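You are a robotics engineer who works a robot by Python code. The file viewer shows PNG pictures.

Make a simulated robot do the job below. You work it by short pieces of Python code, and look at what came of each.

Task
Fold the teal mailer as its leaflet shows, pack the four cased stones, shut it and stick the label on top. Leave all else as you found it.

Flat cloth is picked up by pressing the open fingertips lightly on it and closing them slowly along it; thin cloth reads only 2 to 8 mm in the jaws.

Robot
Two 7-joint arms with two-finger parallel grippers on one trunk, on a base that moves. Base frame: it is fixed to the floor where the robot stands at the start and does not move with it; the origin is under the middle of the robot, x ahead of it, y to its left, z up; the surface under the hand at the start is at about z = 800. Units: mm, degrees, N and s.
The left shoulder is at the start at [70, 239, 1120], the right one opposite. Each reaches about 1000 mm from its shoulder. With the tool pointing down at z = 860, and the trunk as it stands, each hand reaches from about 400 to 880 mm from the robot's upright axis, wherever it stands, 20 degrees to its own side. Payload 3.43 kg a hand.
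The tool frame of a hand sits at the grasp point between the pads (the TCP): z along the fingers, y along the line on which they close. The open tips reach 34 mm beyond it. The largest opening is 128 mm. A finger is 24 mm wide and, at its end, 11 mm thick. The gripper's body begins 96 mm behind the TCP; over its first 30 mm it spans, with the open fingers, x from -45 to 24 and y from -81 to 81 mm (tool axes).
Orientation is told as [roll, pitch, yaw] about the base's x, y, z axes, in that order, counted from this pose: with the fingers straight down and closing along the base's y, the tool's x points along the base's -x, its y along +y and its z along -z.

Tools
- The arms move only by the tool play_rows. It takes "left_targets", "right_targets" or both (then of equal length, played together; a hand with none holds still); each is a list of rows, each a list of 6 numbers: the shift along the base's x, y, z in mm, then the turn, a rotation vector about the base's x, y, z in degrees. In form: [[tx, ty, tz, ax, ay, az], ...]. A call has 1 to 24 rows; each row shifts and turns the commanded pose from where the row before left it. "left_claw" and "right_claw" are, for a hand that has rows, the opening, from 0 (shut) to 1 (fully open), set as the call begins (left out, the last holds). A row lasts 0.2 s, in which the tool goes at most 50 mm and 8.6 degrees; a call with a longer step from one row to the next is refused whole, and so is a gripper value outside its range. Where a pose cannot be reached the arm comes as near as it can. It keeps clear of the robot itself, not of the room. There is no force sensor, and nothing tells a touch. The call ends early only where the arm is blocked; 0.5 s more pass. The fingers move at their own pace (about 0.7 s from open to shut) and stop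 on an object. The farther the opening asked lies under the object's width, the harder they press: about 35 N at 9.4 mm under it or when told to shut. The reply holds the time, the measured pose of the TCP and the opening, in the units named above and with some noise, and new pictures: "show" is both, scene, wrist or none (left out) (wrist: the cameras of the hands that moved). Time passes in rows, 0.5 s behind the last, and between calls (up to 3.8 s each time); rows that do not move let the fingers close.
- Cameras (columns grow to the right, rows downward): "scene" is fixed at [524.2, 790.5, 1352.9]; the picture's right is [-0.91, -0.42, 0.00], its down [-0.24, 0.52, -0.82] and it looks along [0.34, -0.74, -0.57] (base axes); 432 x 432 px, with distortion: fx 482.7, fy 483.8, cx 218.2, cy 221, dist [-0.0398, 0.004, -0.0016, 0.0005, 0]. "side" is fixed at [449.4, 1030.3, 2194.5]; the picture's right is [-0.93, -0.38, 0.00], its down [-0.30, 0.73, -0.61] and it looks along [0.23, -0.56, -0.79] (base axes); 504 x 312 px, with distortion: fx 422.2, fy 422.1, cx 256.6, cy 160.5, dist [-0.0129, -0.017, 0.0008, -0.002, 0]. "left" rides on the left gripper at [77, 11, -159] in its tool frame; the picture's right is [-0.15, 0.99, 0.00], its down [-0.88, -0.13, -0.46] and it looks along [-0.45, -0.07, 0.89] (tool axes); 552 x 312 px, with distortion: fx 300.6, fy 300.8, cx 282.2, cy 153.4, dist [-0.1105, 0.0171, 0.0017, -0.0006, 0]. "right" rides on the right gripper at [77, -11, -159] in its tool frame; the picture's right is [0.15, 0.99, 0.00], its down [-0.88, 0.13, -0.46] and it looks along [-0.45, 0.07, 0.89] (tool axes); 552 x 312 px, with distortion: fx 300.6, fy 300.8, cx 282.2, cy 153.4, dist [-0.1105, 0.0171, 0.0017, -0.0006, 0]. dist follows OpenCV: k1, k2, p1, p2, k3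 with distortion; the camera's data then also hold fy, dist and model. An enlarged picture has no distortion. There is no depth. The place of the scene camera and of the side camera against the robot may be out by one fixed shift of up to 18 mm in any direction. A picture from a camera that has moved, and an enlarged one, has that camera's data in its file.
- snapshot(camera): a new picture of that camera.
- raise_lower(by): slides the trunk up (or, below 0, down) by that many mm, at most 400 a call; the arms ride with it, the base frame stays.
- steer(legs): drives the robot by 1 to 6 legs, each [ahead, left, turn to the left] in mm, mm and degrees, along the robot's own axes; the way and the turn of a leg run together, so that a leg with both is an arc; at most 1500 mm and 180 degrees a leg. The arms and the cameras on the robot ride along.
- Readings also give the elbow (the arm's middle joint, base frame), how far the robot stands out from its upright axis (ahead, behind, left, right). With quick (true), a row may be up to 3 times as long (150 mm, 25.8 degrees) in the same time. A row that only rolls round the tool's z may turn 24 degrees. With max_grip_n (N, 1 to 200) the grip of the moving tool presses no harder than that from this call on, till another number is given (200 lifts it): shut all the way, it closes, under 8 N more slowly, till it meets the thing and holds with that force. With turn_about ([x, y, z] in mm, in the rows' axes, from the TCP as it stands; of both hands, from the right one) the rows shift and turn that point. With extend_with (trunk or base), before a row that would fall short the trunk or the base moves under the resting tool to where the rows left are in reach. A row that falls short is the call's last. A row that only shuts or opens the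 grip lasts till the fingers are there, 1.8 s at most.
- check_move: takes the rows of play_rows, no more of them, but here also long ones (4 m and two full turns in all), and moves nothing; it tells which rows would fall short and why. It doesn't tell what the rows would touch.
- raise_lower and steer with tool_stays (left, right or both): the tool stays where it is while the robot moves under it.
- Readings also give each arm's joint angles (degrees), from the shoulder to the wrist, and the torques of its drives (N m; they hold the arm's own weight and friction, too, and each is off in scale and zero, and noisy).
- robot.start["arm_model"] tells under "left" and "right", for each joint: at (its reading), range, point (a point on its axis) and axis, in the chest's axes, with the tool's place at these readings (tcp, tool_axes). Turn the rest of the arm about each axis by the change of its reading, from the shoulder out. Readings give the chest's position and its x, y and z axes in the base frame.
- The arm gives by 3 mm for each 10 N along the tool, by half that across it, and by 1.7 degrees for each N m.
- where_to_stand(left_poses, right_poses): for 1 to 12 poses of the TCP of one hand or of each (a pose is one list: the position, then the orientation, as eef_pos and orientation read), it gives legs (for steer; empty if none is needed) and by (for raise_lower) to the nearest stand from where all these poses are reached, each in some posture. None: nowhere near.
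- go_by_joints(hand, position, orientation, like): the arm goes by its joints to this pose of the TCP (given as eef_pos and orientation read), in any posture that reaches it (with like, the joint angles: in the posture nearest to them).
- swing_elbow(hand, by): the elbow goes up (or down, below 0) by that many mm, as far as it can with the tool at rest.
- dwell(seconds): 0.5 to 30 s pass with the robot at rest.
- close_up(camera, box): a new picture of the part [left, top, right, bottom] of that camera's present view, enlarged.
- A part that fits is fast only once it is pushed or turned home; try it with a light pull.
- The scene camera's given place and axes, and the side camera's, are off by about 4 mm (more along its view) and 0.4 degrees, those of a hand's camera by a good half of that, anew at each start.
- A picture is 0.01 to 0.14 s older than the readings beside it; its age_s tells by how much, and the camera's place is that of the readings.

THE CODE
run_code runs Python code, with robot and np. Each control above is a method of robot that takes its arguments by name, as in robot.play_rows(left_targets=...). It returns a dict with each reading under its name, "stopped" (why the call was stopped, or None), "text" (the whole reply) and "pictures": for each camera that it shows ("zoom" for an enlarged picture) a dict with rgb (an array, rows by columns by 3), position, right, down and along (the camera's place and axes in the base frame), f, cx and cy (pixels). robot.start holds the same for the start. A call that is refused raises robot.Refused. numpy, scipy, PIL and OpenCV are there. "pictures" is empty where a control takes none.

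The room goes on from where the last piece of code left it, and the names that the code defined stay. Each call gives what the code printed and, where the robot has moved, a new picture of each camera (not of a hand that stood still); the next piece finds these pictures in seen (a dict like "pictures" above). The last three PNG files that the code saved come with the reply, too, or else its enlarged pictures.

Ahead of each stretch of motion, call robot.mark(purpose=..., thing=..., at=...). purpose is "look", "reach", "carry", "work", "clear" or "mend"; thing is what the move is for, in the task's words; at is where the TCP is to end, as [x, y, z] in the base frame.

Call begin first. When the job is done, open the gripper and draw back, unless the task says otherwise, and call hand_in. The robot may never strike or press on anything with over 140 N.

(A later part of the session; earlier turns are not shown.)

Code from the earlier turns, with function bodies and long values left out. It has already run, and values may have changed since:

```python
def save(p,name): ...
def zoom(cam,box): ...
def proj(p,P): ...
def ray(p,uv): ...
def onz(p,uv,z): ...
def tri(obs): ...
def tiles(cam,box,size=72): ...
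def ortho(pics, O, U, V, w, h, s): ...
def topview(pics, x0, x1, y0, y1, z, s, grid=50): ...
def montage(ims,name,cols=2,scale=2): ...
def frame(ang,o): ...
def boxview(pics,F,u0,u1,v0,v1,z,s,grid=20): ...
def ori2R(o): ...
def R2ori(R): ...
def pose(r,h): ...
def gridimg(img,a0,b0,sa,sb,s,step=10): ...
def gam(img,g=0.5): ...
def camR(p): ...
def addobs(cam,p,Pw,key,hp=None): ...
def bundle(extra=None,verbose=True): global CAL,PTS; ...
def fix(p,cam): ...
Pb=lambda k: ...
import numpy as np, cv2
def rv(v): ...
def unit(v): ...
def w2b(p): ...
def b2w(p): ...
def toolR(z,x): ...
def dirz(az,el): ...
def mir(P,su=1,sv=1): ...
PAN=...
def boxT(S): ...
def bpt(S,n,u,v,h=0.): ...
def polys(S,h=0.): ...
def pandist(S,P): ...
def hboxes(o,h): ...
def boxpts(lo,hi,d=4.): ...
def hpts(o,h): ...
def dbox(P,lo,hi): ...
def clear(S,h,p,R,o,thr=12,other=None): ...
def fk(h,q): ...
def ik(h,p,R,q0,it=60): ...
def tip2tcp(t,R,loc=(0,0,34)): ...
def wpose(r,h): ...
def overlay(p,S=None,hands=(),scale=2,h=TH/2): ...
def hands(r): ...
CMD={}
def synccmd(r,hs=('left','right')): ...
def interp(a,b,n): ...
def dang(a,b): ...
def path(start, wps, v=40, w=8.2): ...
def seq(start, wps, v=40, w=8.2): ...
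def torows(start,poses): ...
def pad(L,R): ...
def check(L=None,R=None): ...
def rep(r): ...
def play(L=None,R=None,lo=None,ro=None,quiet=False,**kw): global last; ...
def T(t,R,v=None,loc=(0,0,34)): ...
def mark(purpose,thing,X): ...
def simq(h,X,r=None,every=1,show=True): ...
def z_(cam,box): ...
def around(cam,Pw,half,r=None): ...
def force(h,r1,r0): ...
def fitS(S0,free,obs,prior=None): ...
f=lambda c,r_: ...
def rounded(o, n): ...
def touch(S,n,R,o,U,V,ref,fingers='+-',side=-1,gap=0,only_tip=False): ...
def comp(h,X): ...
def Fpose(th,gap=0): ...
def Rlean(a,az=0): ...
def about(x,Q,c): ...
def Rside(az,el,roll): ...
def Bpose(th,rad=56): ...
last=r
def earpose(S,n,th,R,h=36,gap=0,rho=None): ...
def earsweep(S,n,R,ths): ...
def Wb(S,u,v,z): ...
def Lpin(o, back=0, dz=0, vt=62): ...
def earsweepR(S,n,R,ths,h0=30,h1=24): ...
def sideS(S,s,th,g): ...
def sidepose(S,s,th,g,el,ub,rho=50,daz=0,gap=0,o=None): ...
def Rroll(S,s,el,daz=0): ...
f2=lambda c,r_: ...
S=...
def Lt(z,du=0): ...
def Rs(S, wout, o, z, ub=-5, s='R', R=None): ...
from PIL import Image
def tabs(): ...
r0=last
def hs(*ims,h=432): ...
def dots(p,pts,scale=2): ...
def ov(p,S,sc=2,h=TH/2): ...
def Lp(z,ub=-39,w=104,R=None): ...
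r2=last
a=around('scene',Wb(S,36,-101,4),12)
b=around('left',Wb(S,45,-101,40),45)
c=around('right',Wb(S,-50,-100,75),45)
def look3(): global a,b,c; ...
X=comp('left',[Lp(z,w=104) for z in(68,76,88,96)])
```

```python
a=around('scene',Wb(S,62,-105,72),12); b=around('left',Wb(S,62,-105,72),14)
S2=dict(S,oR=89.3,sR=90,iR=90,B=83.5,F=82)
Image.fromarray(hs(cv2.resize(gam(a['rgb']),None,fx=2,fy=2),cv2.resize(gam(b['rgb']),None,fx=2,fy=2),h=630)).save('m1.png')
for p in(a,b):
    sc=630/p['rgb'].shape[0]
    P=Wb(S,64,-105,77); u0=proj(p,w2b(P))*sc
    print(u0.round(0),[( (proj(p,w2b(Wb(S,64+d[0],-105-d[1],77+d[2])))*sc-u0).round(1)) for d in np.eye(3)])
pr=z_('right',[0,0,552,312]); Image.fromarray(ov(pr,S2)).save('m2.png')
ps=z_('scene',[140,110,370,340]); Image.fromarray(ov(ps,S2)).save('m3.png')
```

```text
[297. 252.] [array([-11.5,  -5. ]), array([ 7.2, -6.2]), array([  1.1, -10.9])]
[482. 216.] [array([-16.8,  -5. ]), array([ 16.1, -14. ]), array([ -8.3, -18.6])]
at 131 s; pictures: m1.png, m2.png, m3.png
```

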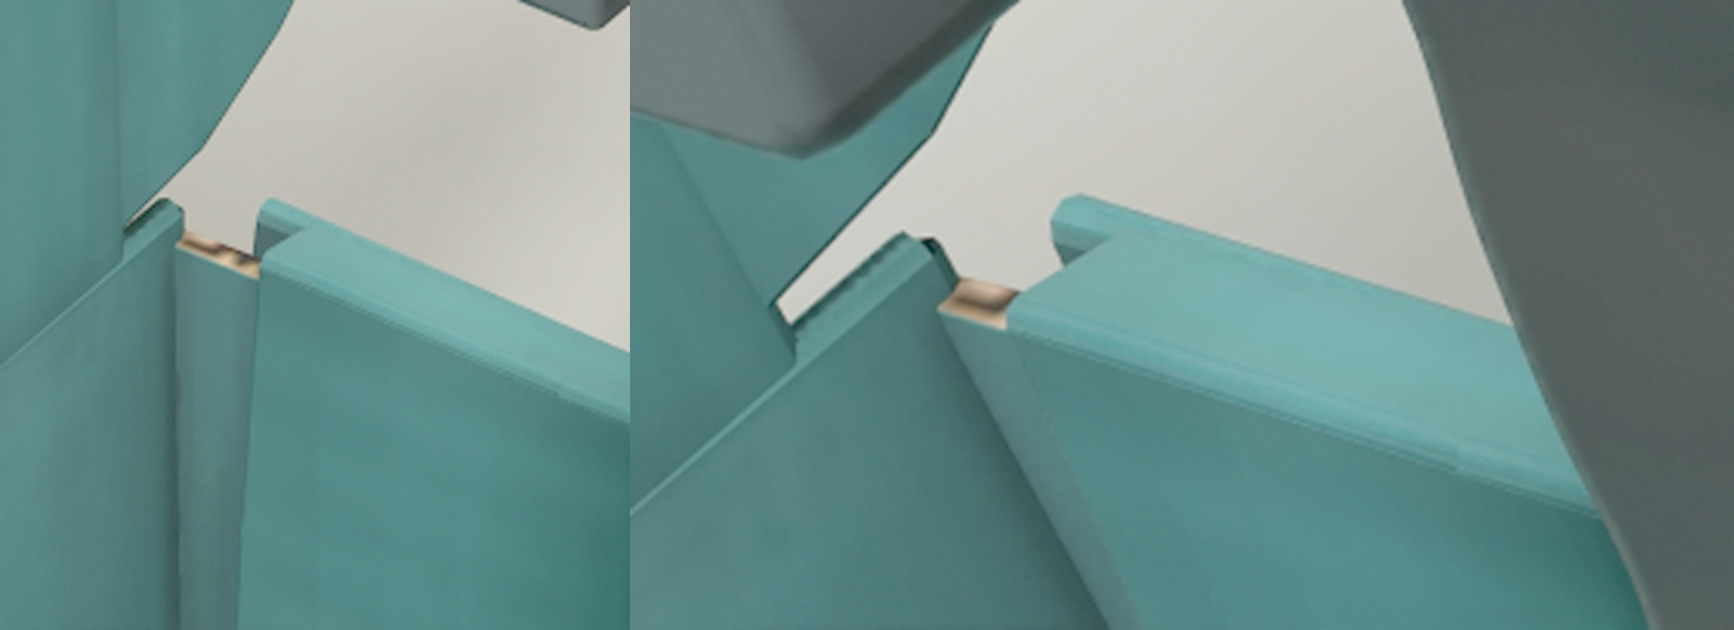

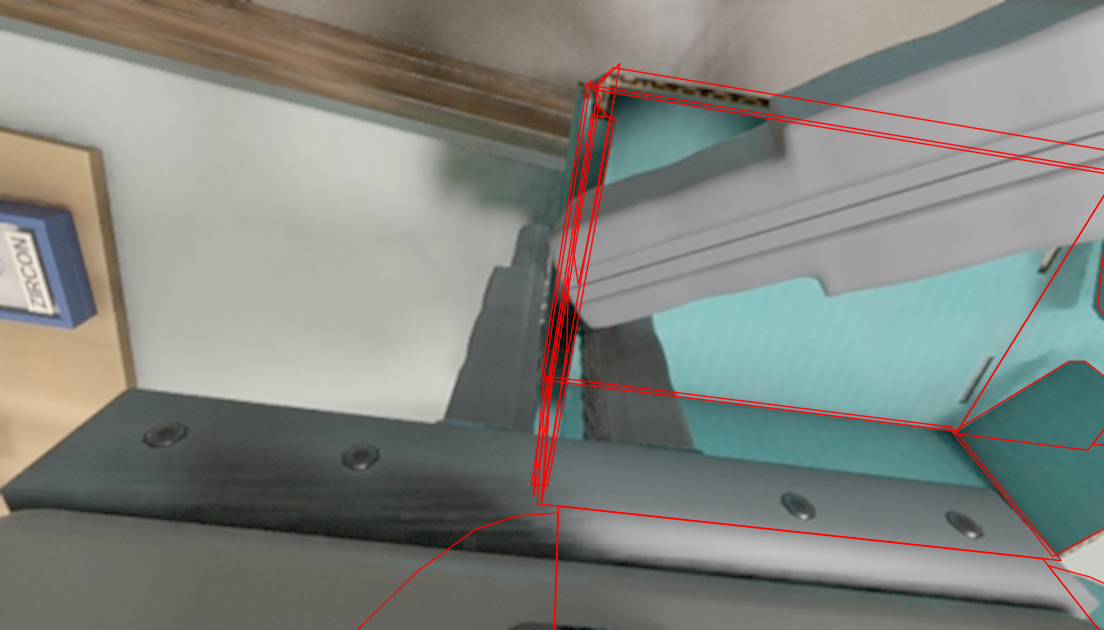

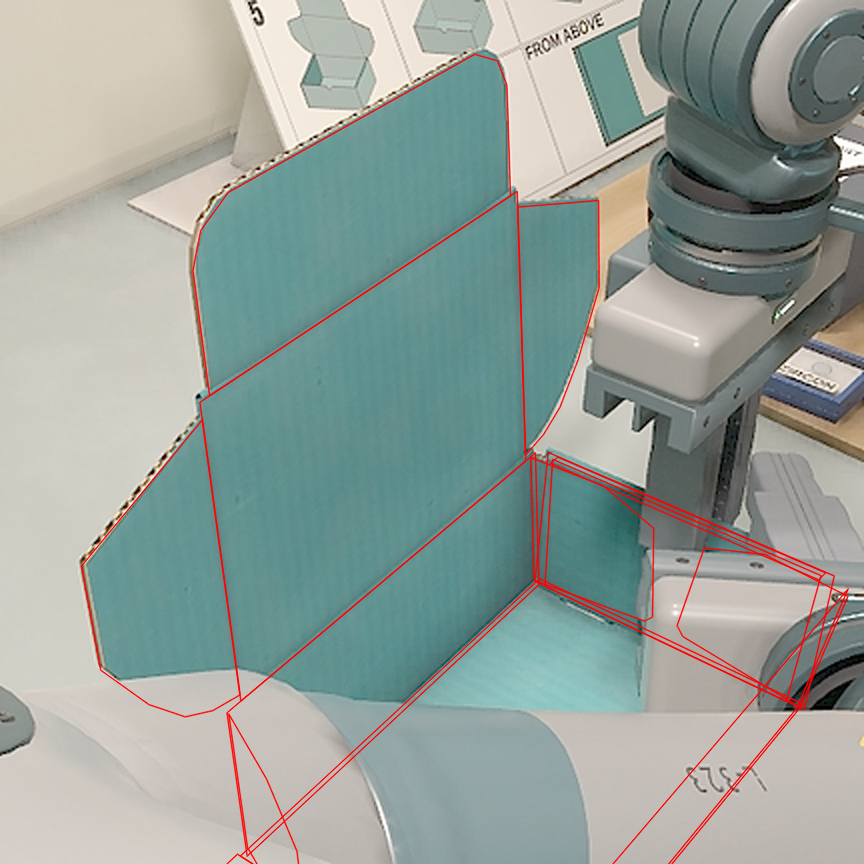

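```python
S.update(oR=89.5,sR=80,iR=99,B=83.5,F=83)
X=comp('left',[Lp(z,w=100.5) for z in(86,79,74,69,65,62,62,62)])
mark('work','top of the right inner wall',X)
play(L=X)
print(force('right',last,r0),force('left',last,r2))
look3()
```

```text
left tip [-144.3  -81.9   87.1] err [-4.2  0.3 12.3] rot [-1.4 -1.4 -0. ] open 0.0 q [90, 28, -124, 128, -26, -51, -68] elb [-259.  420.  306.]
right tip [-110.6  -79.4   22.4] err [-0.7  1.5  0.6] rot [-0.  -0.   0.1] open 12.9 q [100, 23, -110, 97, -82, 74, -114] elb [-247. -376.  387.]
t 132.9 stopped None chest [-717.    2.  324.]
[-0.7  2.   0.8] [  2.4  -0.9 -22.8]
at 133 s; pictures: scene, left, side, m1.png, m2.png
```

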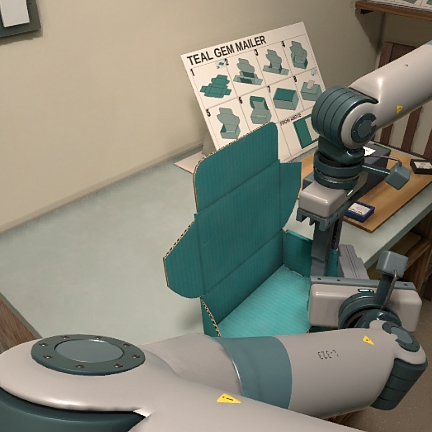

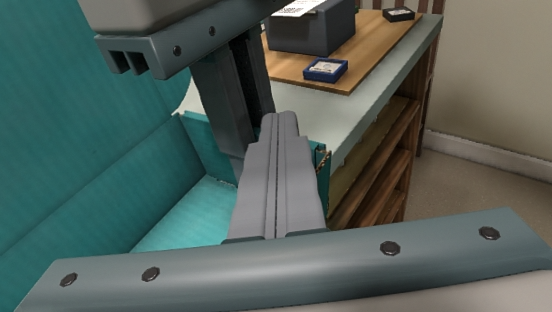

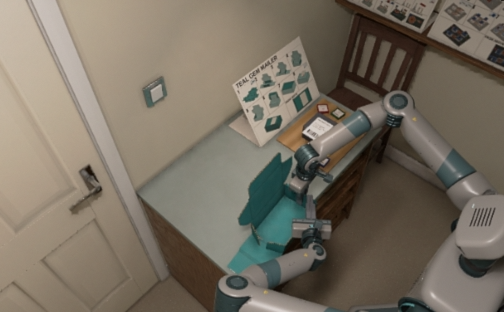

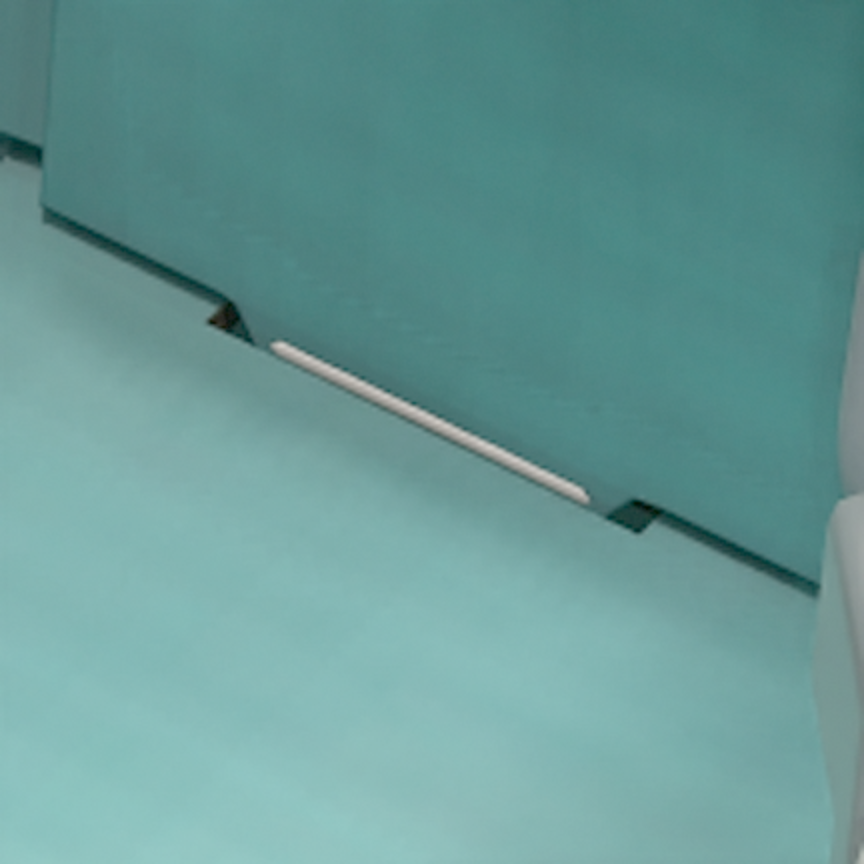

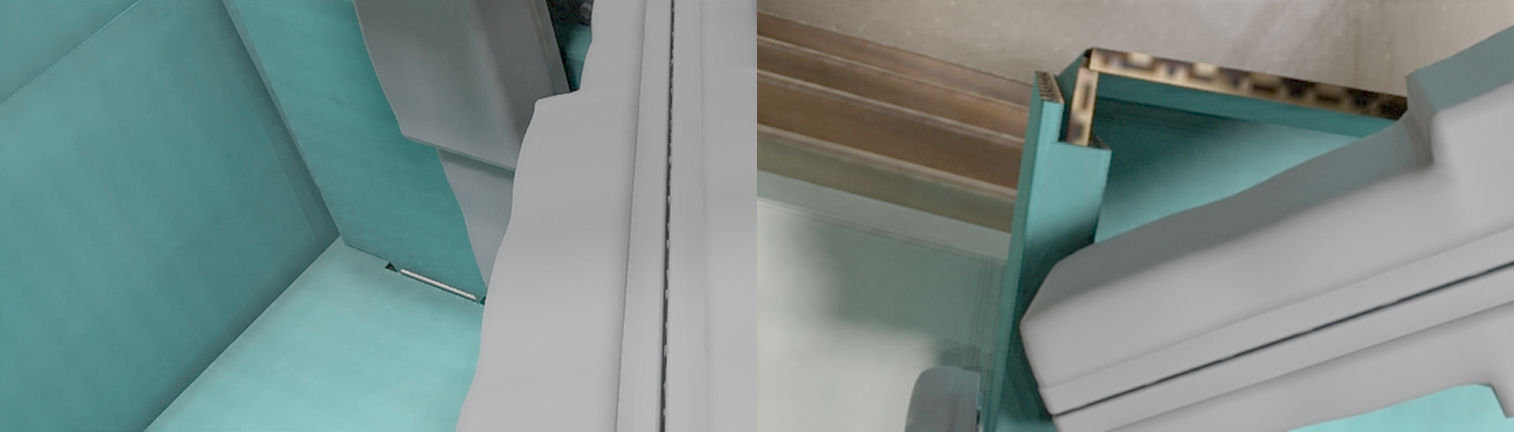

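```python
X=comp('left',[Lp(z,w=102,ub=-37) for z in(60,58,56,55,55,55)])
mark('work','top of the right inner wall',X)
play(L=X)
print(force('right',last,r0),force('left',last,r2)); print(last['text'][:600])
look3()
```

```text
left tip [-142.5  -81.    85. ] err [-4.5  2.8 16.6] rot [-2.3 -2.1 -0.2] open 0.0 q [90, 28, -124, 128, -28, -51, -66] elb [-263.  422.  298.]
right tip [-110.9  -79.7   22.8] err [-1.   1.2  1. ] rot [-0.  -0.   0.1] open 13.0 q [101, 23, -110, 97, -81, 73, -114] elb [-251. -378.  387.]
t 134.3 stopped None chest [-718.    2.  319.]
[-1.1  3.4  1.7] [  6.   -4.  -35.8]
clock: 134.3
left_eef_pos: [590.0, 208.3, 892.0]
left_orientation: [-1.0, 78.1, 107.4]
left_opening: 0.0
left_joint angles: [90.0, 28.4, -123.9, 127.8, -28.1, -51.3, -66.1]
left_joint torques: [5.07, 1.56, -9.59, -2.84, 5.87, 2.71, -0.23]
left_elbow: [654.2, 691.2, 1097.8]
right_eef_pos: [630.8, 167.4, 856.8]
right_orientation: [0.0, 0.0, -14.0]
right_opening: 13.0
right_joint angles: [101.2, 22.8, -110.5, 96.7, -81.3, 72.9, -114.4]
right_joint torques: [25.91, 1.48, 9.78, -0.65, 0.14, -0.28, 0.11]
right_elbow: [399.2, -67.3, 1187.0]
left joints allow a turn about the tool's z of: [130.0, -350
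at 134 s; pictures: scene, side, m1.png, m2.png
```

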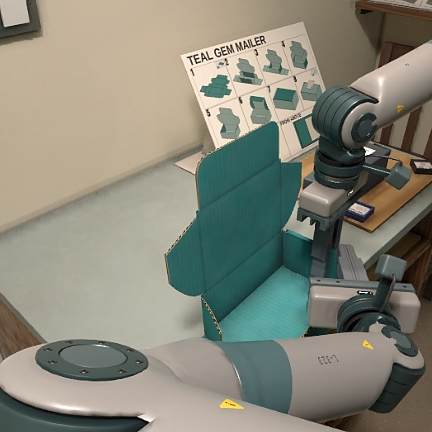

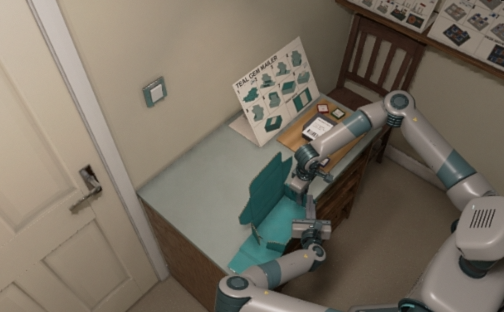

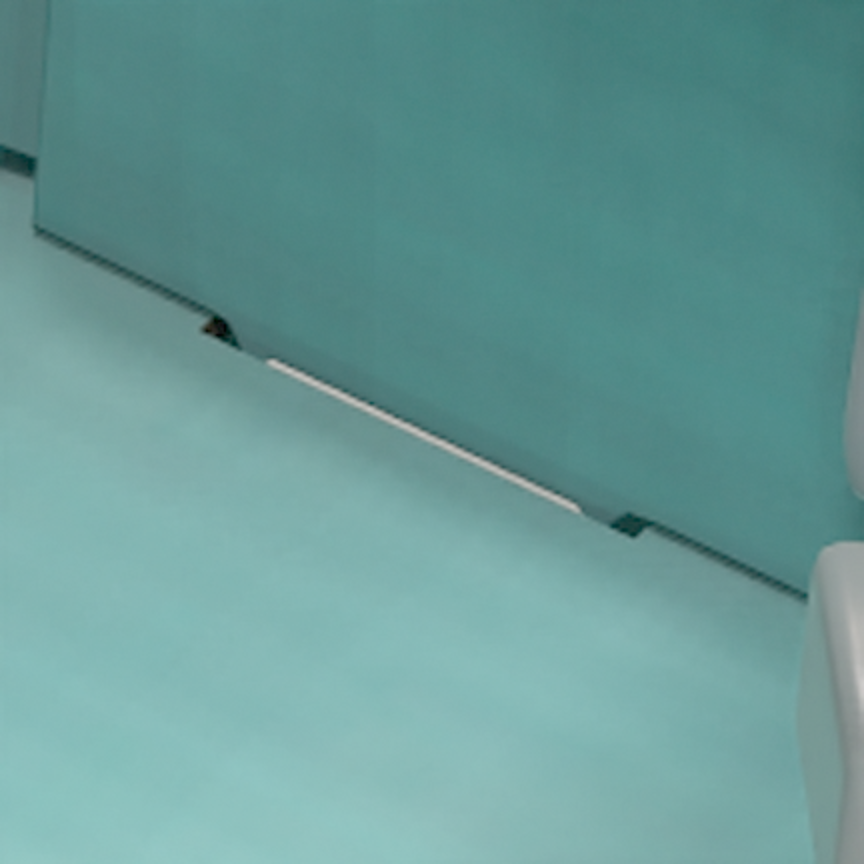

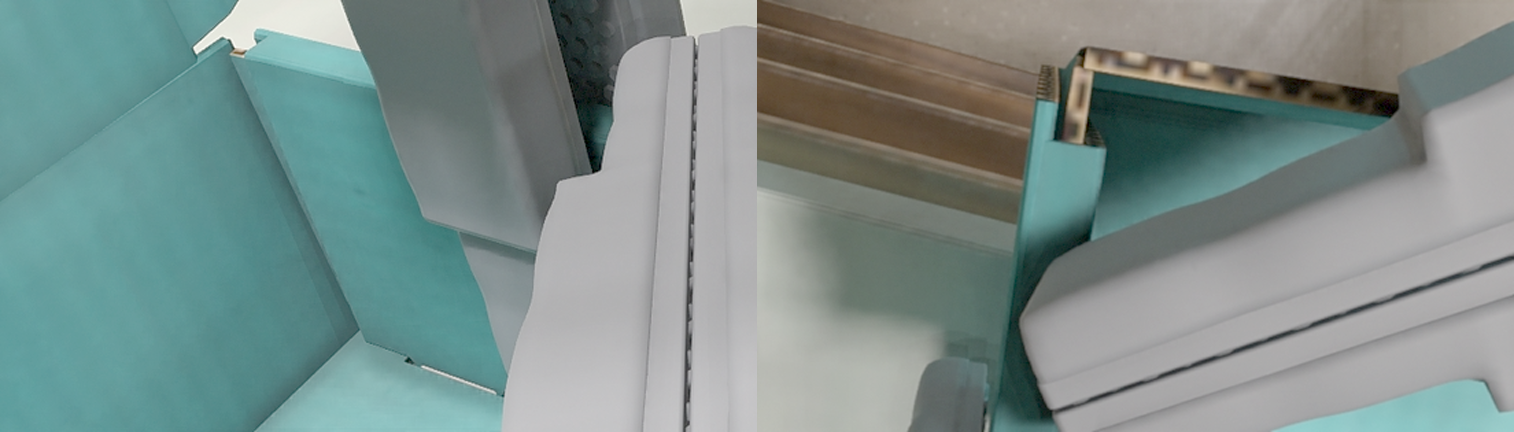

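```python
wp=[Lp(72,w=102,ub=-37)+(10,),Lp(100,w=100,ub=-37)+(20,),T(Wb(S,-25,10,128),Rside(-72,28,0)),T(Wb(S,-12,110,125),Rside(-84,45,0))]
X=path(CMD['left'],comp('left',wp),v=40)
pR,RR=wpose(last,'right')
for i,x in enumerate(X): print(i,clear(S,'left',x[0],x[1],0 if i<4 else 30,8,other=('right',pR,RR,13)))
simq('left',X,every=2); check(L=X)
```

```text
0 [('tip+', 'F', 5.3), ('tip+', 'eFR', -1.3), ('tip+', 'oR', -1.3), ('tip+', 'sR', -1.4), ('tip+', 'iR', -1.3), ('tip+', 'O:tip+', 17.5), ('tip+', 'O:fin+', 17.2), ('tip+', 'O:tip-', 17.3), ('tip+', 'O:fin-', 14.2), ('fin+', 'F', 1.9), ('tip-', 'eFR', -0.7), ('tip-', 'oR', 1.5), ('tip-', 'sR', -1.4), ('tip-', 'iR', -1.3), ('tip-', 'O:tip+', 7.1), ('tip-', 'O:fin+', 6.2), ('tip-', 'O:tip-', 14.0), ('tip-', 'O:fin-', 9.9)]
1 [('tip+', 'eFR', 1.0), ('tip+', 'oR', -0.7), ('tip+', 'sR', -1.3), ('tip+', 'iR', -1.2), ('tip+', 'O:tip+', 18.7), ('tip+', 'O:fin+', 17.0), ('tip+', 'O:tip-', 19.9), ('tip+', 'O:fin-', 14.2), ('tip-', 'eFR', 2.4), ('tip-', 'oR', 4.4), ('tip-', 'sR', -1.0), ('tip-', 'iR', -1.2), ('tip-', 'O:tip+', 9.6), ('tip-', 'O:fin+', 6.0), ('tip-', 'O:tip-', 17.2), ('tip-', 'O:fin-', 10.2)]
2 [('tip+', 'O:fin+', 16.3), ('tip+', 'O:fin-', 14.6), ('tip-', 'O:fin+', 5.3), ('tip-', 'O:fin-', 11.3)]
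3 [('tip+', 'O:fin+', 11.3), ('tip-', 'O:fin+', 6.2), ('tip-', 'O:body', 15.1), ('fin-', 'O:body', 12.1)]
4 [('tip-', 'O:body', 15.4)]
5 []
6 []
7 []
8 []
0 [  85.   31. -116.  126.  -20.  -46.  -77.] 0.0 0.0 [-272.  435.  272.]
2 [  81.   34. -106.  129.   -9.  -45.  -88.] 0.0 0.0 [-284.  452.  255.]
4 [  94.   44. -113.  126.    8.  -19. -101.] 0.0 0.0 [-324.  517.  331.]
6 [ 117.   43. -137.  118.    8.    9.  -97.] 0.0 0.0 [-352.  519.  450.]
8 [ 116.   49. -129.  109.  -37.   35.  -60.] 0.0 0.0 [-376.  548.  436.]
left 9 every row is in reach
at 134 s; pictures: scene, side
```

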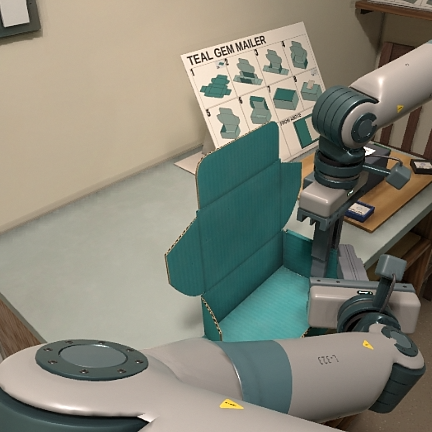

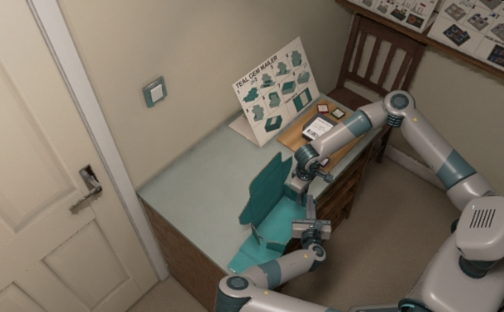

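```python
def earcontact(th,B=83.5):
    S3=dict(u=0,v=0,yaw=0,B=B,eBL=th)
    best=None
    for U,V in[(70,164),(74,168),(70,120),(122,168)]:
        P=bpt(S3,'eBL',U,V,-1.4); r=np.array([P[1]-108.5,P[2]-1.4]); phi=np.arctan2(r[1],r[0])-np.arcsin(min(1,1.4/np.linalg.norm(r)))
        if best is None or phi<best[0]: best=(phi,U,V,P)
    return best
for B in(83.5,75):
  for th in(62,66,70,74,78,82,86):
    phi,U,V,P=earcontact(th,B); phi2,_,_,_=earcontact(th+.1,B); P2=bpt(dict(u=0,v=0,yaw=0,B=B,eBL=th+.1),'eBL',U,V,-1.4)
    ve=P2-P; r=P-np.array([P[0],108.5,1.4]); vp=np.cross([phi2-phi,0,0],r); n=np.array([0,-np.sin(phi),np.cos(phi)]); vr=ve-vp; vr-=n*(vr@n)
    print(B,th,'phi',round(np.degrees(phi),1),(U,V),'mu_crit',round((n@ve)/(unit(vr)@ve),2))
pr=z_('right',[400,60,552,312]); Image.fromarray(ov(pr,S)).save('m1.png')
pd=around('side',Wb(S,0,110,40),28); Image.fromarray(ov(pd,S)).save('m2.png')
```

```text
83.5 62 phi 15.8 (70, 164) mu_crit 0.3
83.5 66 phi 18.6 (70, 164) mu_crit 0.35
83.5 70 phi 22.4 (70, 164) mu_crit 0.43
83.5 74 phi 27.8 (70, 164) mu_crit 0.54
83.5 78 phi 35.7 (70, 164) mu_crit 0.73
83.5 82 phi 47.9 (70, 164) mu_crit 1.11
83.5 86 phi 66.3 (70, 164) mu_crit 2.3
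75 62 phi 29.2 (70, 164) mu_crit 0.64
75 66 phi 33.8 (70, 164) mu_crit 0.74
75 70 phi 39.4 (70, 164) mu_crit 0.89
75 74 phi 46.3 (70, 164) mu_crit 1.11
75 78 phi 54.8 (70, 164) mu_crit 1.49
75 82 phi 65.1 (70, 164) mu_crit 2.24
75 86 phi 77.1 (70, 164) mu_crit 4.58
at 134 s; pictures: m1.png, m2.png
```

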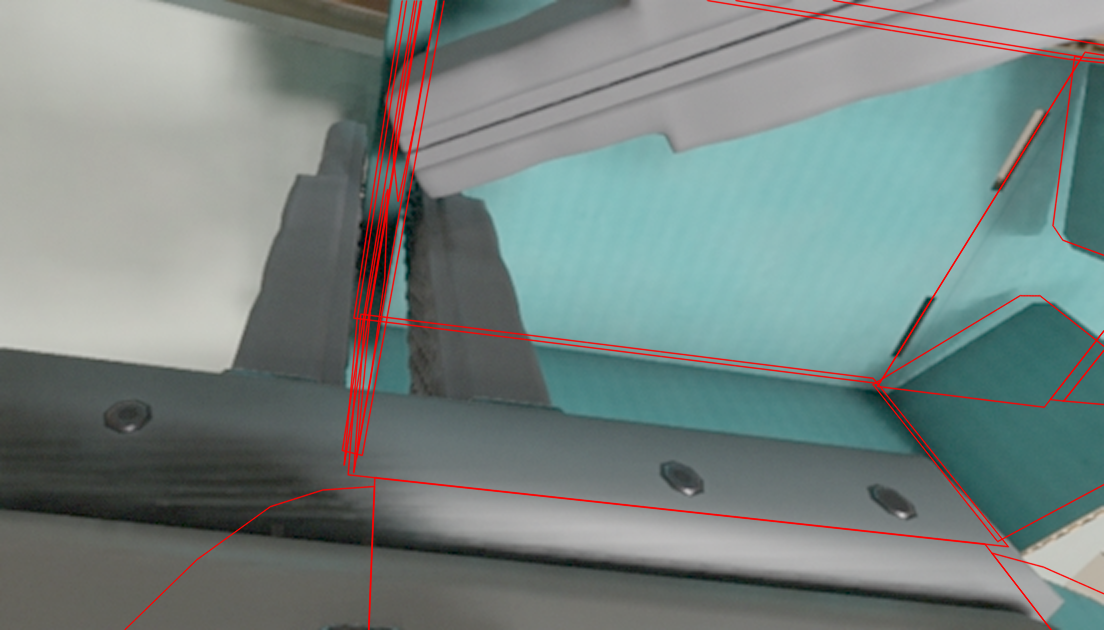

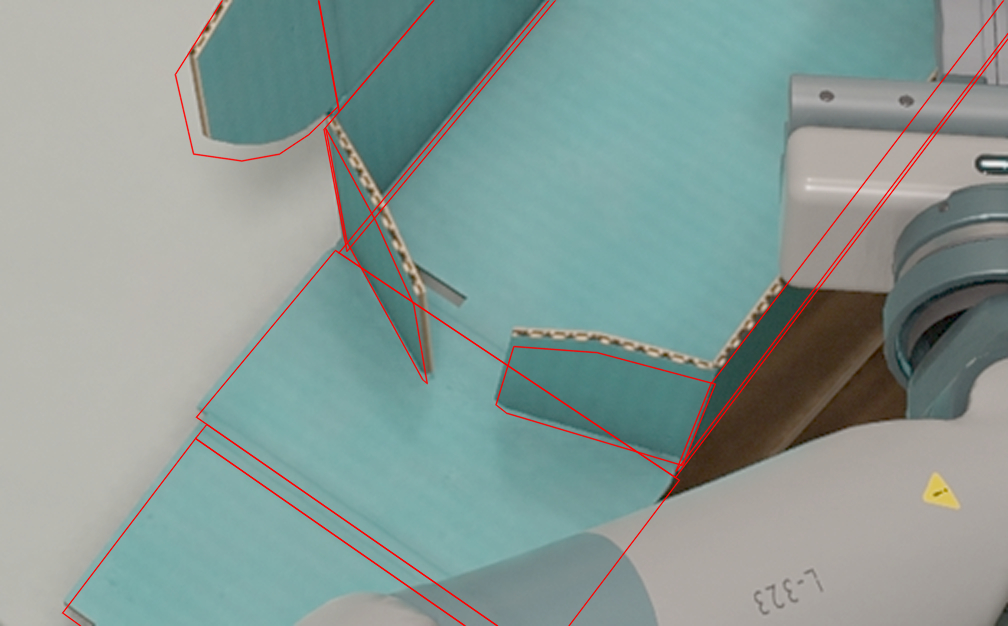

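```python
RE=Rside(-84.7,75,0)
def Le(w,z,ub=0,v=None): return T(Wb(S,ub,w,z),RE,v)
wp=[Lp(72,w=102,ub=-37)+(10,),Lp(98,w=97,ub=-39)+(20,),T(Wb(S,-30,10,125),Rside(-70,30,0)),T(Wb(S,-12,110,120),Rside(-82,55,0)),Le(160,95),Le(162,50,v=25)]
X=path(CMD['left'],comp('left',wp),v=40)
pR,RR=wpose(last,'right')
for i,x in enumerate(X): print(i,clear(S,'left',x[0],x[1],0 if i<5 else 40,8,other=('right',pR,RR,13))[:6])
simq('left',X,every=2); check(L=X)
```

```text
0 [('tip+', 'F', 5.4), ('tip+', 'eFR', -1.3), ('tip+', 'oR', -1.3), ('tip+', 'sR', -1.3), ('tip+', 'iR', -1.3), ('tip+', 'O:tip+', 17.5)]
1 [('tip+', 'eFR', 1.3), ('tip+', 'oR', -0.4), ('tip+', 'sR', -1.3), ('tip+', 'iR', -1.0), ('tip+', 'O:tip+', 18.9), ('tip+', 'O:fin+', 17.0)]
2 [('tip+', 'O:fin+', 16.7), ('tip+', 'O:fin-', 17.3), ('tip-', 'O:fin+', 6.4), ('tip-', 'O:fin-', 14.7)]
3 [('tip+', 'O:fin+', 15.9), ('tip-', 'O:fin+', 13.7), ('tip-', 'O:body', 16.7), ('fin-', 'O:body', 14.8)]
4 [('tip+', 'O:body', 18.2), ('tip-', 'O:body', 18.1)]
5 []
6 []
7 []
8 []
9 []
10 []
11 []
12 []
13 []
0 [  85.   31. -116.  126.  -19.  -46.  -77.] 0.0 0.0 [-272.  435.  272.]
2 [  81.   34. -106.  129.  -10.  -45.  -89.] 0.0 0.0 [-286.  455.  255.]
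4 [  97.   44. -115.  127.   12.  -19. -104.] 0.0 0.0 [-326.  519.  345.]
6 [ 122.   39. -142.  120.   15.    6. -100.] 0.0 0.0 [-349.  497.  483.]
8 [ 125.   40. -140.  112.  -35.   27.  -54.] 0.0 0.0 [-362.  503.  497.]
10 [ 110.   46. -114.  107.  -67.   57.  -31.] 0.0 0.0 [-350.  529.  418.]
12 [ 101.   45. -104.  106.  -77.   69.  -27.] 0.0 0.0 [-334.  524.  375.]
13 [  96.   46. -101.  106.  -81.   70.  -27.] 0.0 0.0 [-333.  526.  350.]
left 14 every row is in reach
at 134 s; pictures: scene, side
```

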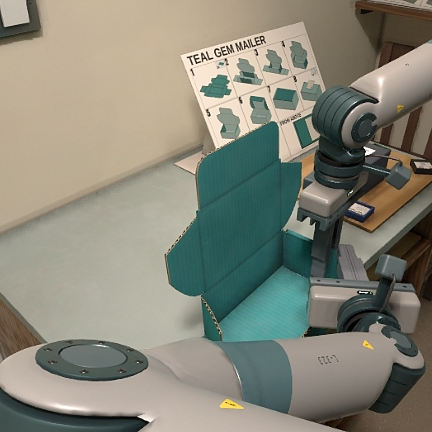

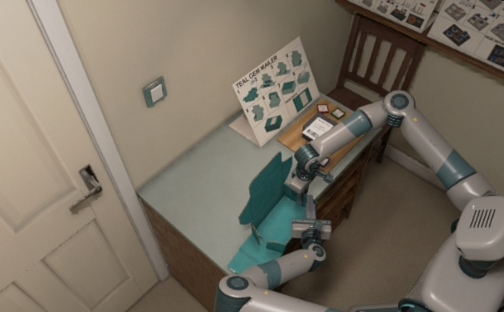

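```python
mark('reach','left ears of the mailer',X)
play(L=X[:5],quiet=True)
play(L=X[5:]+[X[-1]],R=comp('right',[Rs(S,110,9,23.5)]),lo=40,ro=0,max_grip_n=15)
ps=z_('scene',[90,170,350,432]); pr=z_('right',[0,0,552,312]); pl=z_('left',[0,0,552,312])
Image.fromarray(ov(ps,S)).save('m1.png');Image.fromarray(ov(pr,S)).save('m2.png');Image.fromarray(ov(pl,S)).save('m3.png')
```

```text
left tip [-129.7  186.7   52. ] err [-2.2  1.5  2. ] rot [-0.3 -0.2  0.2] open 39.8 q [124, 34, -144, 108, -56, 40, -39] elb [-329.  459.  506.]
right tip [-110.1  -80.5   23. ] err [-0.   0.1  0.7] rot [0.1 0.2 0. ] open 9.1 q [101, 23, -110, 97, -81, 73, -114] elb [-248. -377.  388.]
t 138.9 stopped None chest [-714.    1.  322.]
at 139 s; pictures: scene, right, left, side, m1.png, m2.png, m3.png
```

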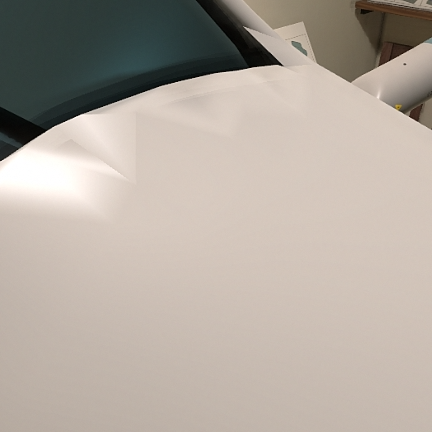

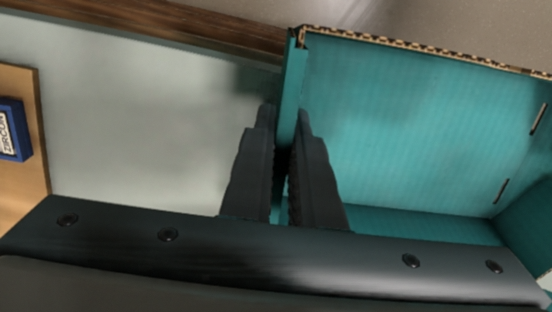

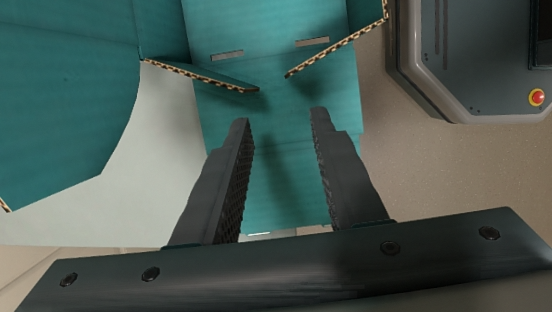

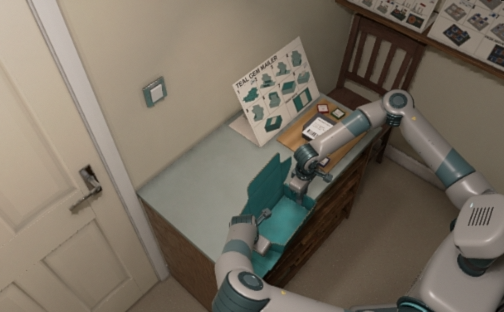

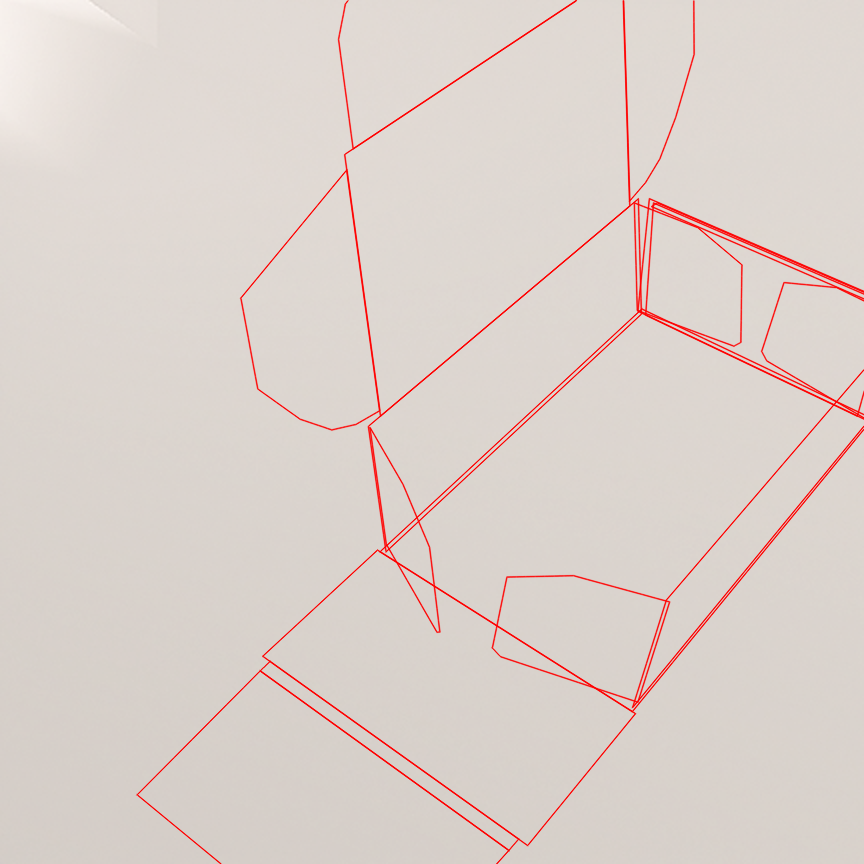

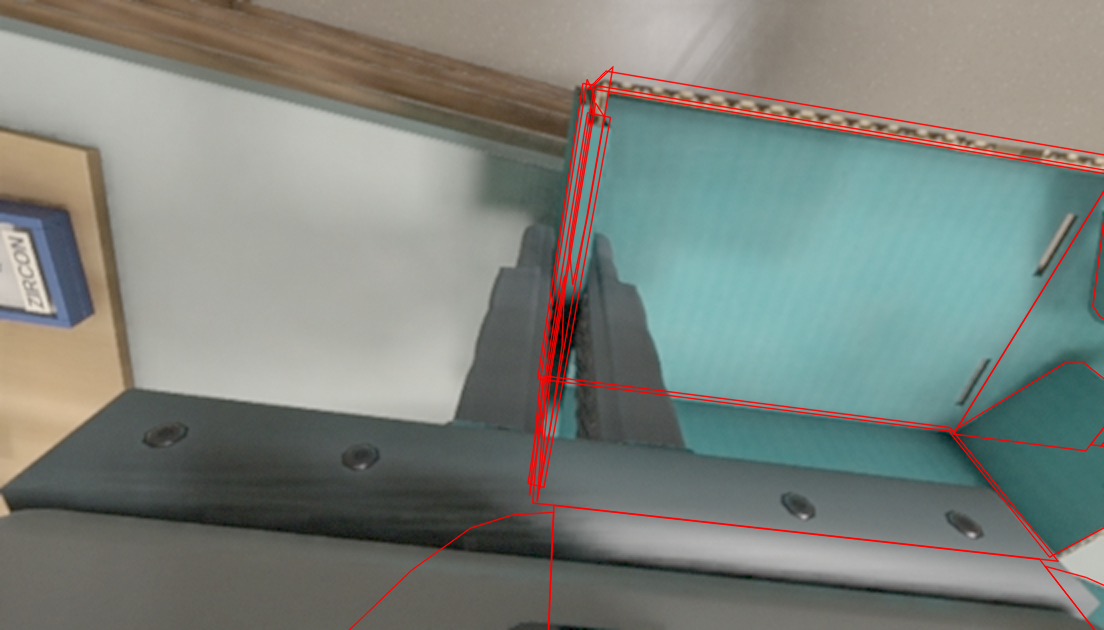

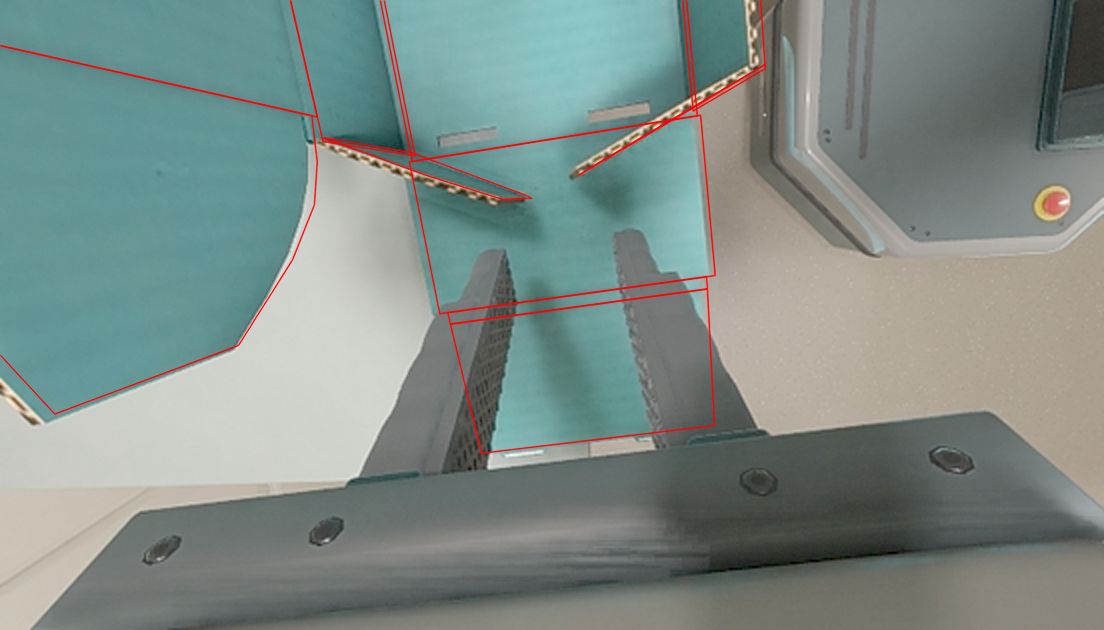

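```python
obs=[(pl,f2(695,116),'oL',-68.5,108.5,1.4),(pl,f2(706,275),'oL',-68.5,182.7,1.4),(pl,f2(432,314),'oL',68.5,182.7,1.4),
(pl,f2(754,66),'F',-140,106,0),(pl,f2(572,177),'eFL',-122,168,0),(pl,f2(318,141),'eBL',138,105.7,0),(pl,f2(497,203),'eBL',135.5,143,0),(pl,f2(47,421),'dL',241,161.5,1.4),
(pr,f2(605,80),'F',-140,-106,-1.4),(pr,f2(956,431),'base',65.6,106,1.4)]
S=fitS(S,['u','v','yaw','F','B','eFL','eBL'],obs)
Image.fromarray(ov(pl,S)).save('m3.png')
RE=Rside(-90+S['yaw'],78,0)
def earang(S,p,R,o):
    out=[]
    for n in('eFL','eBL'):
        P=np.vstack([rounded(o,f) for f in '+-'])@R.T+p
        th=60
        while th<180:
            S3=dict(S,**{n:th}); Rn,t=boxT(S3)[n]; q=(P-t)@Rn; poly=np.array(PAN[n][3],np.float32)
            m=(q[:,2]>-1.4)&(q[:,2]<25)
            if not any(cv2.pointPolygonTest(poly,(float(a),float(b)),False)>=0 for a,b in q[m][::3,:2]): break
            th+=1
        out.append(th)
    return out
for w,o in((130,40),(110,40),(95,40),(80,40),(78,70),(78,100),(78,108),(72,108),(72,112)):
    x=Le(w,30); print(w,o,earang(S,*x,o),[c for c in clear(S,'left',x[0],x[1],o,9) if c[1] not in('eFL','eBL')])
```

```text
{'u': -113.9, 'v': 27.1, 'yaw': 5.1, 'F': 87.3, 'B': 88.1, 'eFL': 69.6, 'eBL': 61.1} res [ 2.1  3.7  3.   2.9  2.5  5.7 20.8  9.1  1.5  1.4]
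130 40 [78, 77] [('body', 'dL', -0.5)]
110 40 [103, 103] [('body', 'dL', -0.7)]
95 40 [122, 123] [('body', 'lid', 0.2), ('body', 'dL', -1.0)]
80 40 [136, 137] [('body', 'lid', -1.2), ('body', 'tuck', -1.4), ('body', 'dL', -1.1)]
78 70 [152, 152] [('body', 'lid', -1.3), ('body', 'tuck', -1.4), ('body', 'dL', -1.1)]
78 100 [171, 172] [('tip+', 'F', 5.8), ('fin+', 'F', 2.0), ('tip-', 'B', 5.5), ('tip-', 'lid', 7.0), ('tip-', 'dL', 7.5), ('fin-', 'B', 1.0), ('fin-', 'lid', 1.0), ('fin-', 'dL', 1.2), ('body', 'lid', -1.3), ('body', 'tuck', -1.4), ('body', 'dL', -1.1)]
78 108 [177, 178] [('tip+', 'F', 1.8), ('fin+', 'F', -0.8), ('tip-', 'B', 1.5), ('tip-', 'lid', 3.0), ('tip-', 'dL', 3.8), ('fin-', 'B', -0.1), ('fin-', 'lid', -1.4), ('fin-', 'dL', -1.4), ('body', 'lid', -1.3), ('body', 'tuck', -1.4), ('body', 'dL', -1.1)]
72 108 [178, 178] [('tip+', 'F', 1.8), ('fin+', 'F', -0.8), ('tip-', 'B', 1.5), ('tip-', 'lid', 3.0), ('tip-', 'dL', 5.5), ('fin-', 'B', -0.1), ('fin-', 'lid', -1.4), ('fin-', 'dL', -1.4), ('body', 'lid', -1.3), ('body', 'tuck', -1.4), ('body', 'dL', -1.0)]
72 112 [180, 180] [('tip+', 'F', -0.2), ('fin+', 'F', -1.1), ('tip-', 'B', -0.5), ('tip-', 'lid', 1.0), ('tip-', 'dL', 4.4), ('fin-', 'B', -0.6), ('fin-', 'lid', -1.4), ('fin-', 'dL', -1.4), ('body', 'lid', -1.3), ('body', 'tuck', -1.4), ('body', 'dL', -1.0)]
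at 139 s; pictures: m3.png
```

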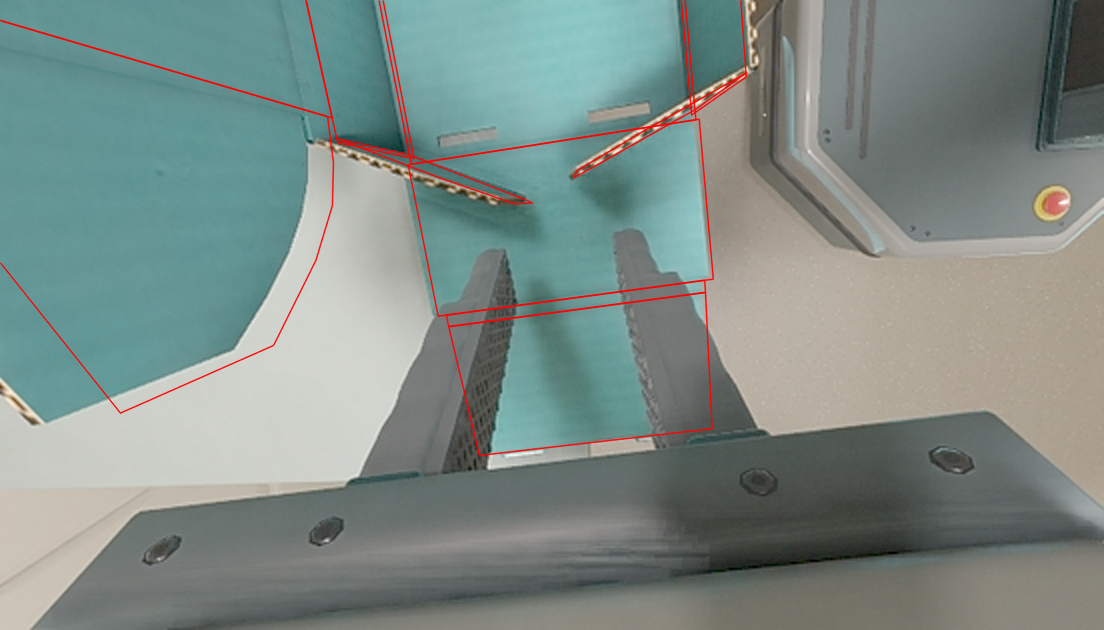

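```python
obs[6]=(pl,f2(497,203),'eBL',122,168,0)
S=fitS(S,['u','v','yaw','F','B','eFL','eBL'],obs)
Image.fromarray(ov(pl,S)).save('m3.png')
RE=Rside(-90+S['yaw'],78,0)
for tl in(0,3):
  RE=rv(-tl*dirz(90+S['yaw'],0))@Rside(-90+S['yaw'],78,0)
  print(RE[:,2].round(2))
  for w,o in((130,40),(80,40),(78,90),(78,96),(78,100),(78,104)):
    x=Le(w,30,ub=tl*.5); print(w,o,earang(S,*x,o),[c for c in clear(S,'left',x[0],x[1],o,9) if c[1] not in('eFL','eBL')])
```

```text
{'u': -111.9, 'v': 26.2, 'yaw': 5.1, 'F': 85.9, 'B': 84.1, 'eFL': 68.6, 'eBL': 62.4} res [0.4 1.7 0.9 2.1 2.5 0.6 0.  1.  0.8 3.1]
[ 0.02 -0.21 -0.98]
130 40 [78, 77] [('body', 'dL', 7.7)]
80 40 [60, 60] [('body', 'lid', 8.0), ('body', 'dL', 7.3)]
78 90 [163, 162] [('fin+', 'F', 8.8), ('body', 'lid', 8.0), ('body', 'dL', 7.3)]
78 96 [167, 166] [('tip+', 'F', 8.4), ('fin+', 'F', 5.8), ('fin-', 'B', 8.1), ('fin-', 'lid', 8.2), ('fin-', 'dL', 8.5), ('body', 'lid', 8.0), ('body', 'dL', 7.3)]
78 100 [170, 169] [('tip+', 'F', 6.5), ('fin+', 'F', 3.8), ('tip-', 'B', 7.3), ('fin-', 'B', 6.1), ('fin-', 'lid', 6.2), ('fin-', 'dL', 6.5), ('body', 'lid', 8.0), ('body', 'dL', 7.3)]
78 104 [173, 171] [('tip+', 'F', 4.5), ('fin+', 'F', 1.8), ('tip-', 'B', 5.3), ('fin-', 'B', 4.1), ('fin-', 'lid', 4.2), ('fin-', 'dL', 4.5), ('body', 'lid', 8.0), ('body', 'dL', 7.3)]
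[ 0.07 -0.2  -0.98]
130 40 [78, 77] []
80 40 [135, 60] []
78 90 [162, 163] [('fin+', 'F', 7.8)]
78 96 [166, 167] [('fin+', 'F', 4.8), ('tip-', 'B', 8.0)]
78 100 [169, 170] [('tip+', 'F', 7.9), ('fin+', 'F', 2.8), ('tip-', 'B', 6.0), ('fin-', 'B', 7.9), ('fin-', 'lid', 7.5), ('fin-', 'dL', 7.4)]
78 104 [173, 173] [('tip+', 'F', 5.9), ('fin+', 'F', 0.8), ('tip-', 'B', 4.1), ('fin-', 'B', 6.2), ('fin-', 'lid', 5.5), ('fin-', 'dL', 5.4)]
at 139 s; pictures: m3.png
```

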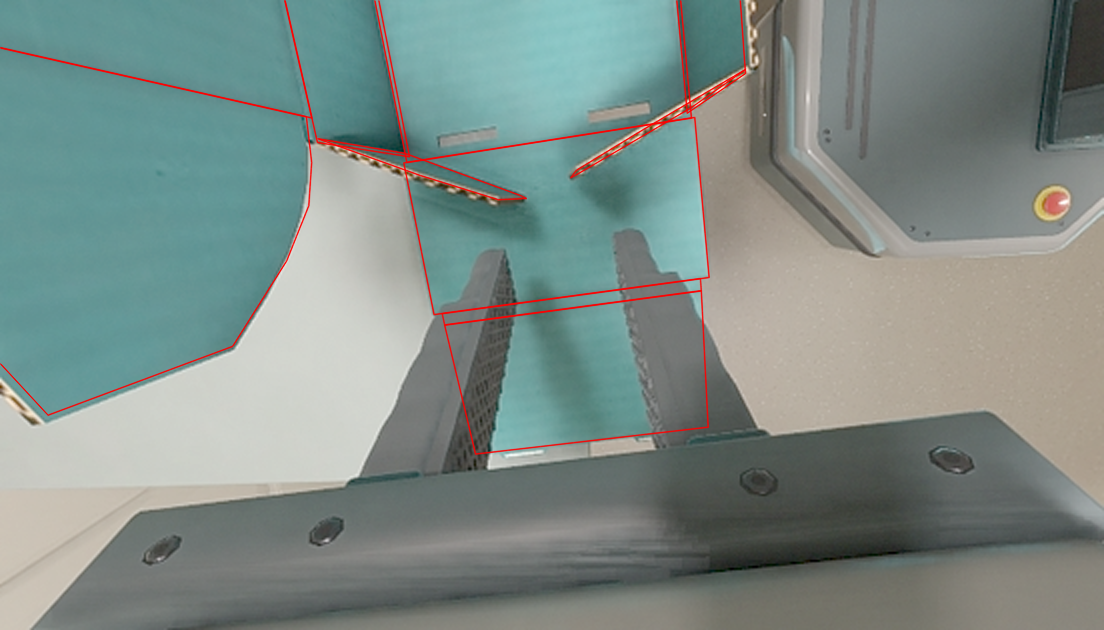

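```python
RE=rv(-1.5*dirz(90+S['yaw'],0))@Rside(-90+S['yaw'],78,0)
X1=path(CMD['left'],comp('left',[Le(135,34,1),Le(86,30,1)]),v=25)
X2=comp('left',[Le(82,30,1),Le(78,30,1)]); X2+=[X2[-1]]*2
X3=path(X2[-1],comp('left',[Le(125,38,1),Le(170,50,-4)]),v=25)
mark('work','left ears of the mailer',X2)
play(L=X1,quiet=True); play(L=X2,lo=98)
pl1=z_('left',[0,0,552,312])
mark('clear','left ears of the mailer',X3)
play(L=X3+[X3[-1]],lo=64)
pl=z_('left',[0,0,552,312])
Image.fromarray(ov(pl1,dict(S,eFL=168,eBL=168))).save('m1.png');Image.fromarray(ov(pl,dict(S,eFL=85,eBL=85))).save('m2.png')
```

```text
left tip [-119.1  104.5   30.9] err [-2.7  2.   1. ] rot [ 0.2 -0.  -0.3] open 98.1 q [113, 28, -128, 105, -72, 49, -20] elb [-284.  421.  456.]
right tip [-108.9  -79.4   22.7] err [1.1 1.3 0.4] rot [-0.1  0.2  0. ] open 9.1 q [102, 23, -110, 97, -81, 73, -114] elb [-249. -373.  391.]
t 141.3 stopped None chest [-714.    1.  321.]
left tip [-130.6  195.1   51.5] err [-1.   1.6  1.5] rot [-0.1  0.1 -0.2] open 74.2 q [114, 42, -125, 109, -74, 56, -28] elb [-333.  505.  442.]
right tip [-108.8  -78.5   22.5] err [1.3 2.1 0.2] rot [-0.   0.2  0. ] open 9.1 q [101, 23, -110, 97, -81, 73, -114] elb [-249. -373.  391.]
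t 142.9 stopped None chest [-715.    2.  322.]
at 143 s; pictures: scene, left, side, m1.png, m2.png
```

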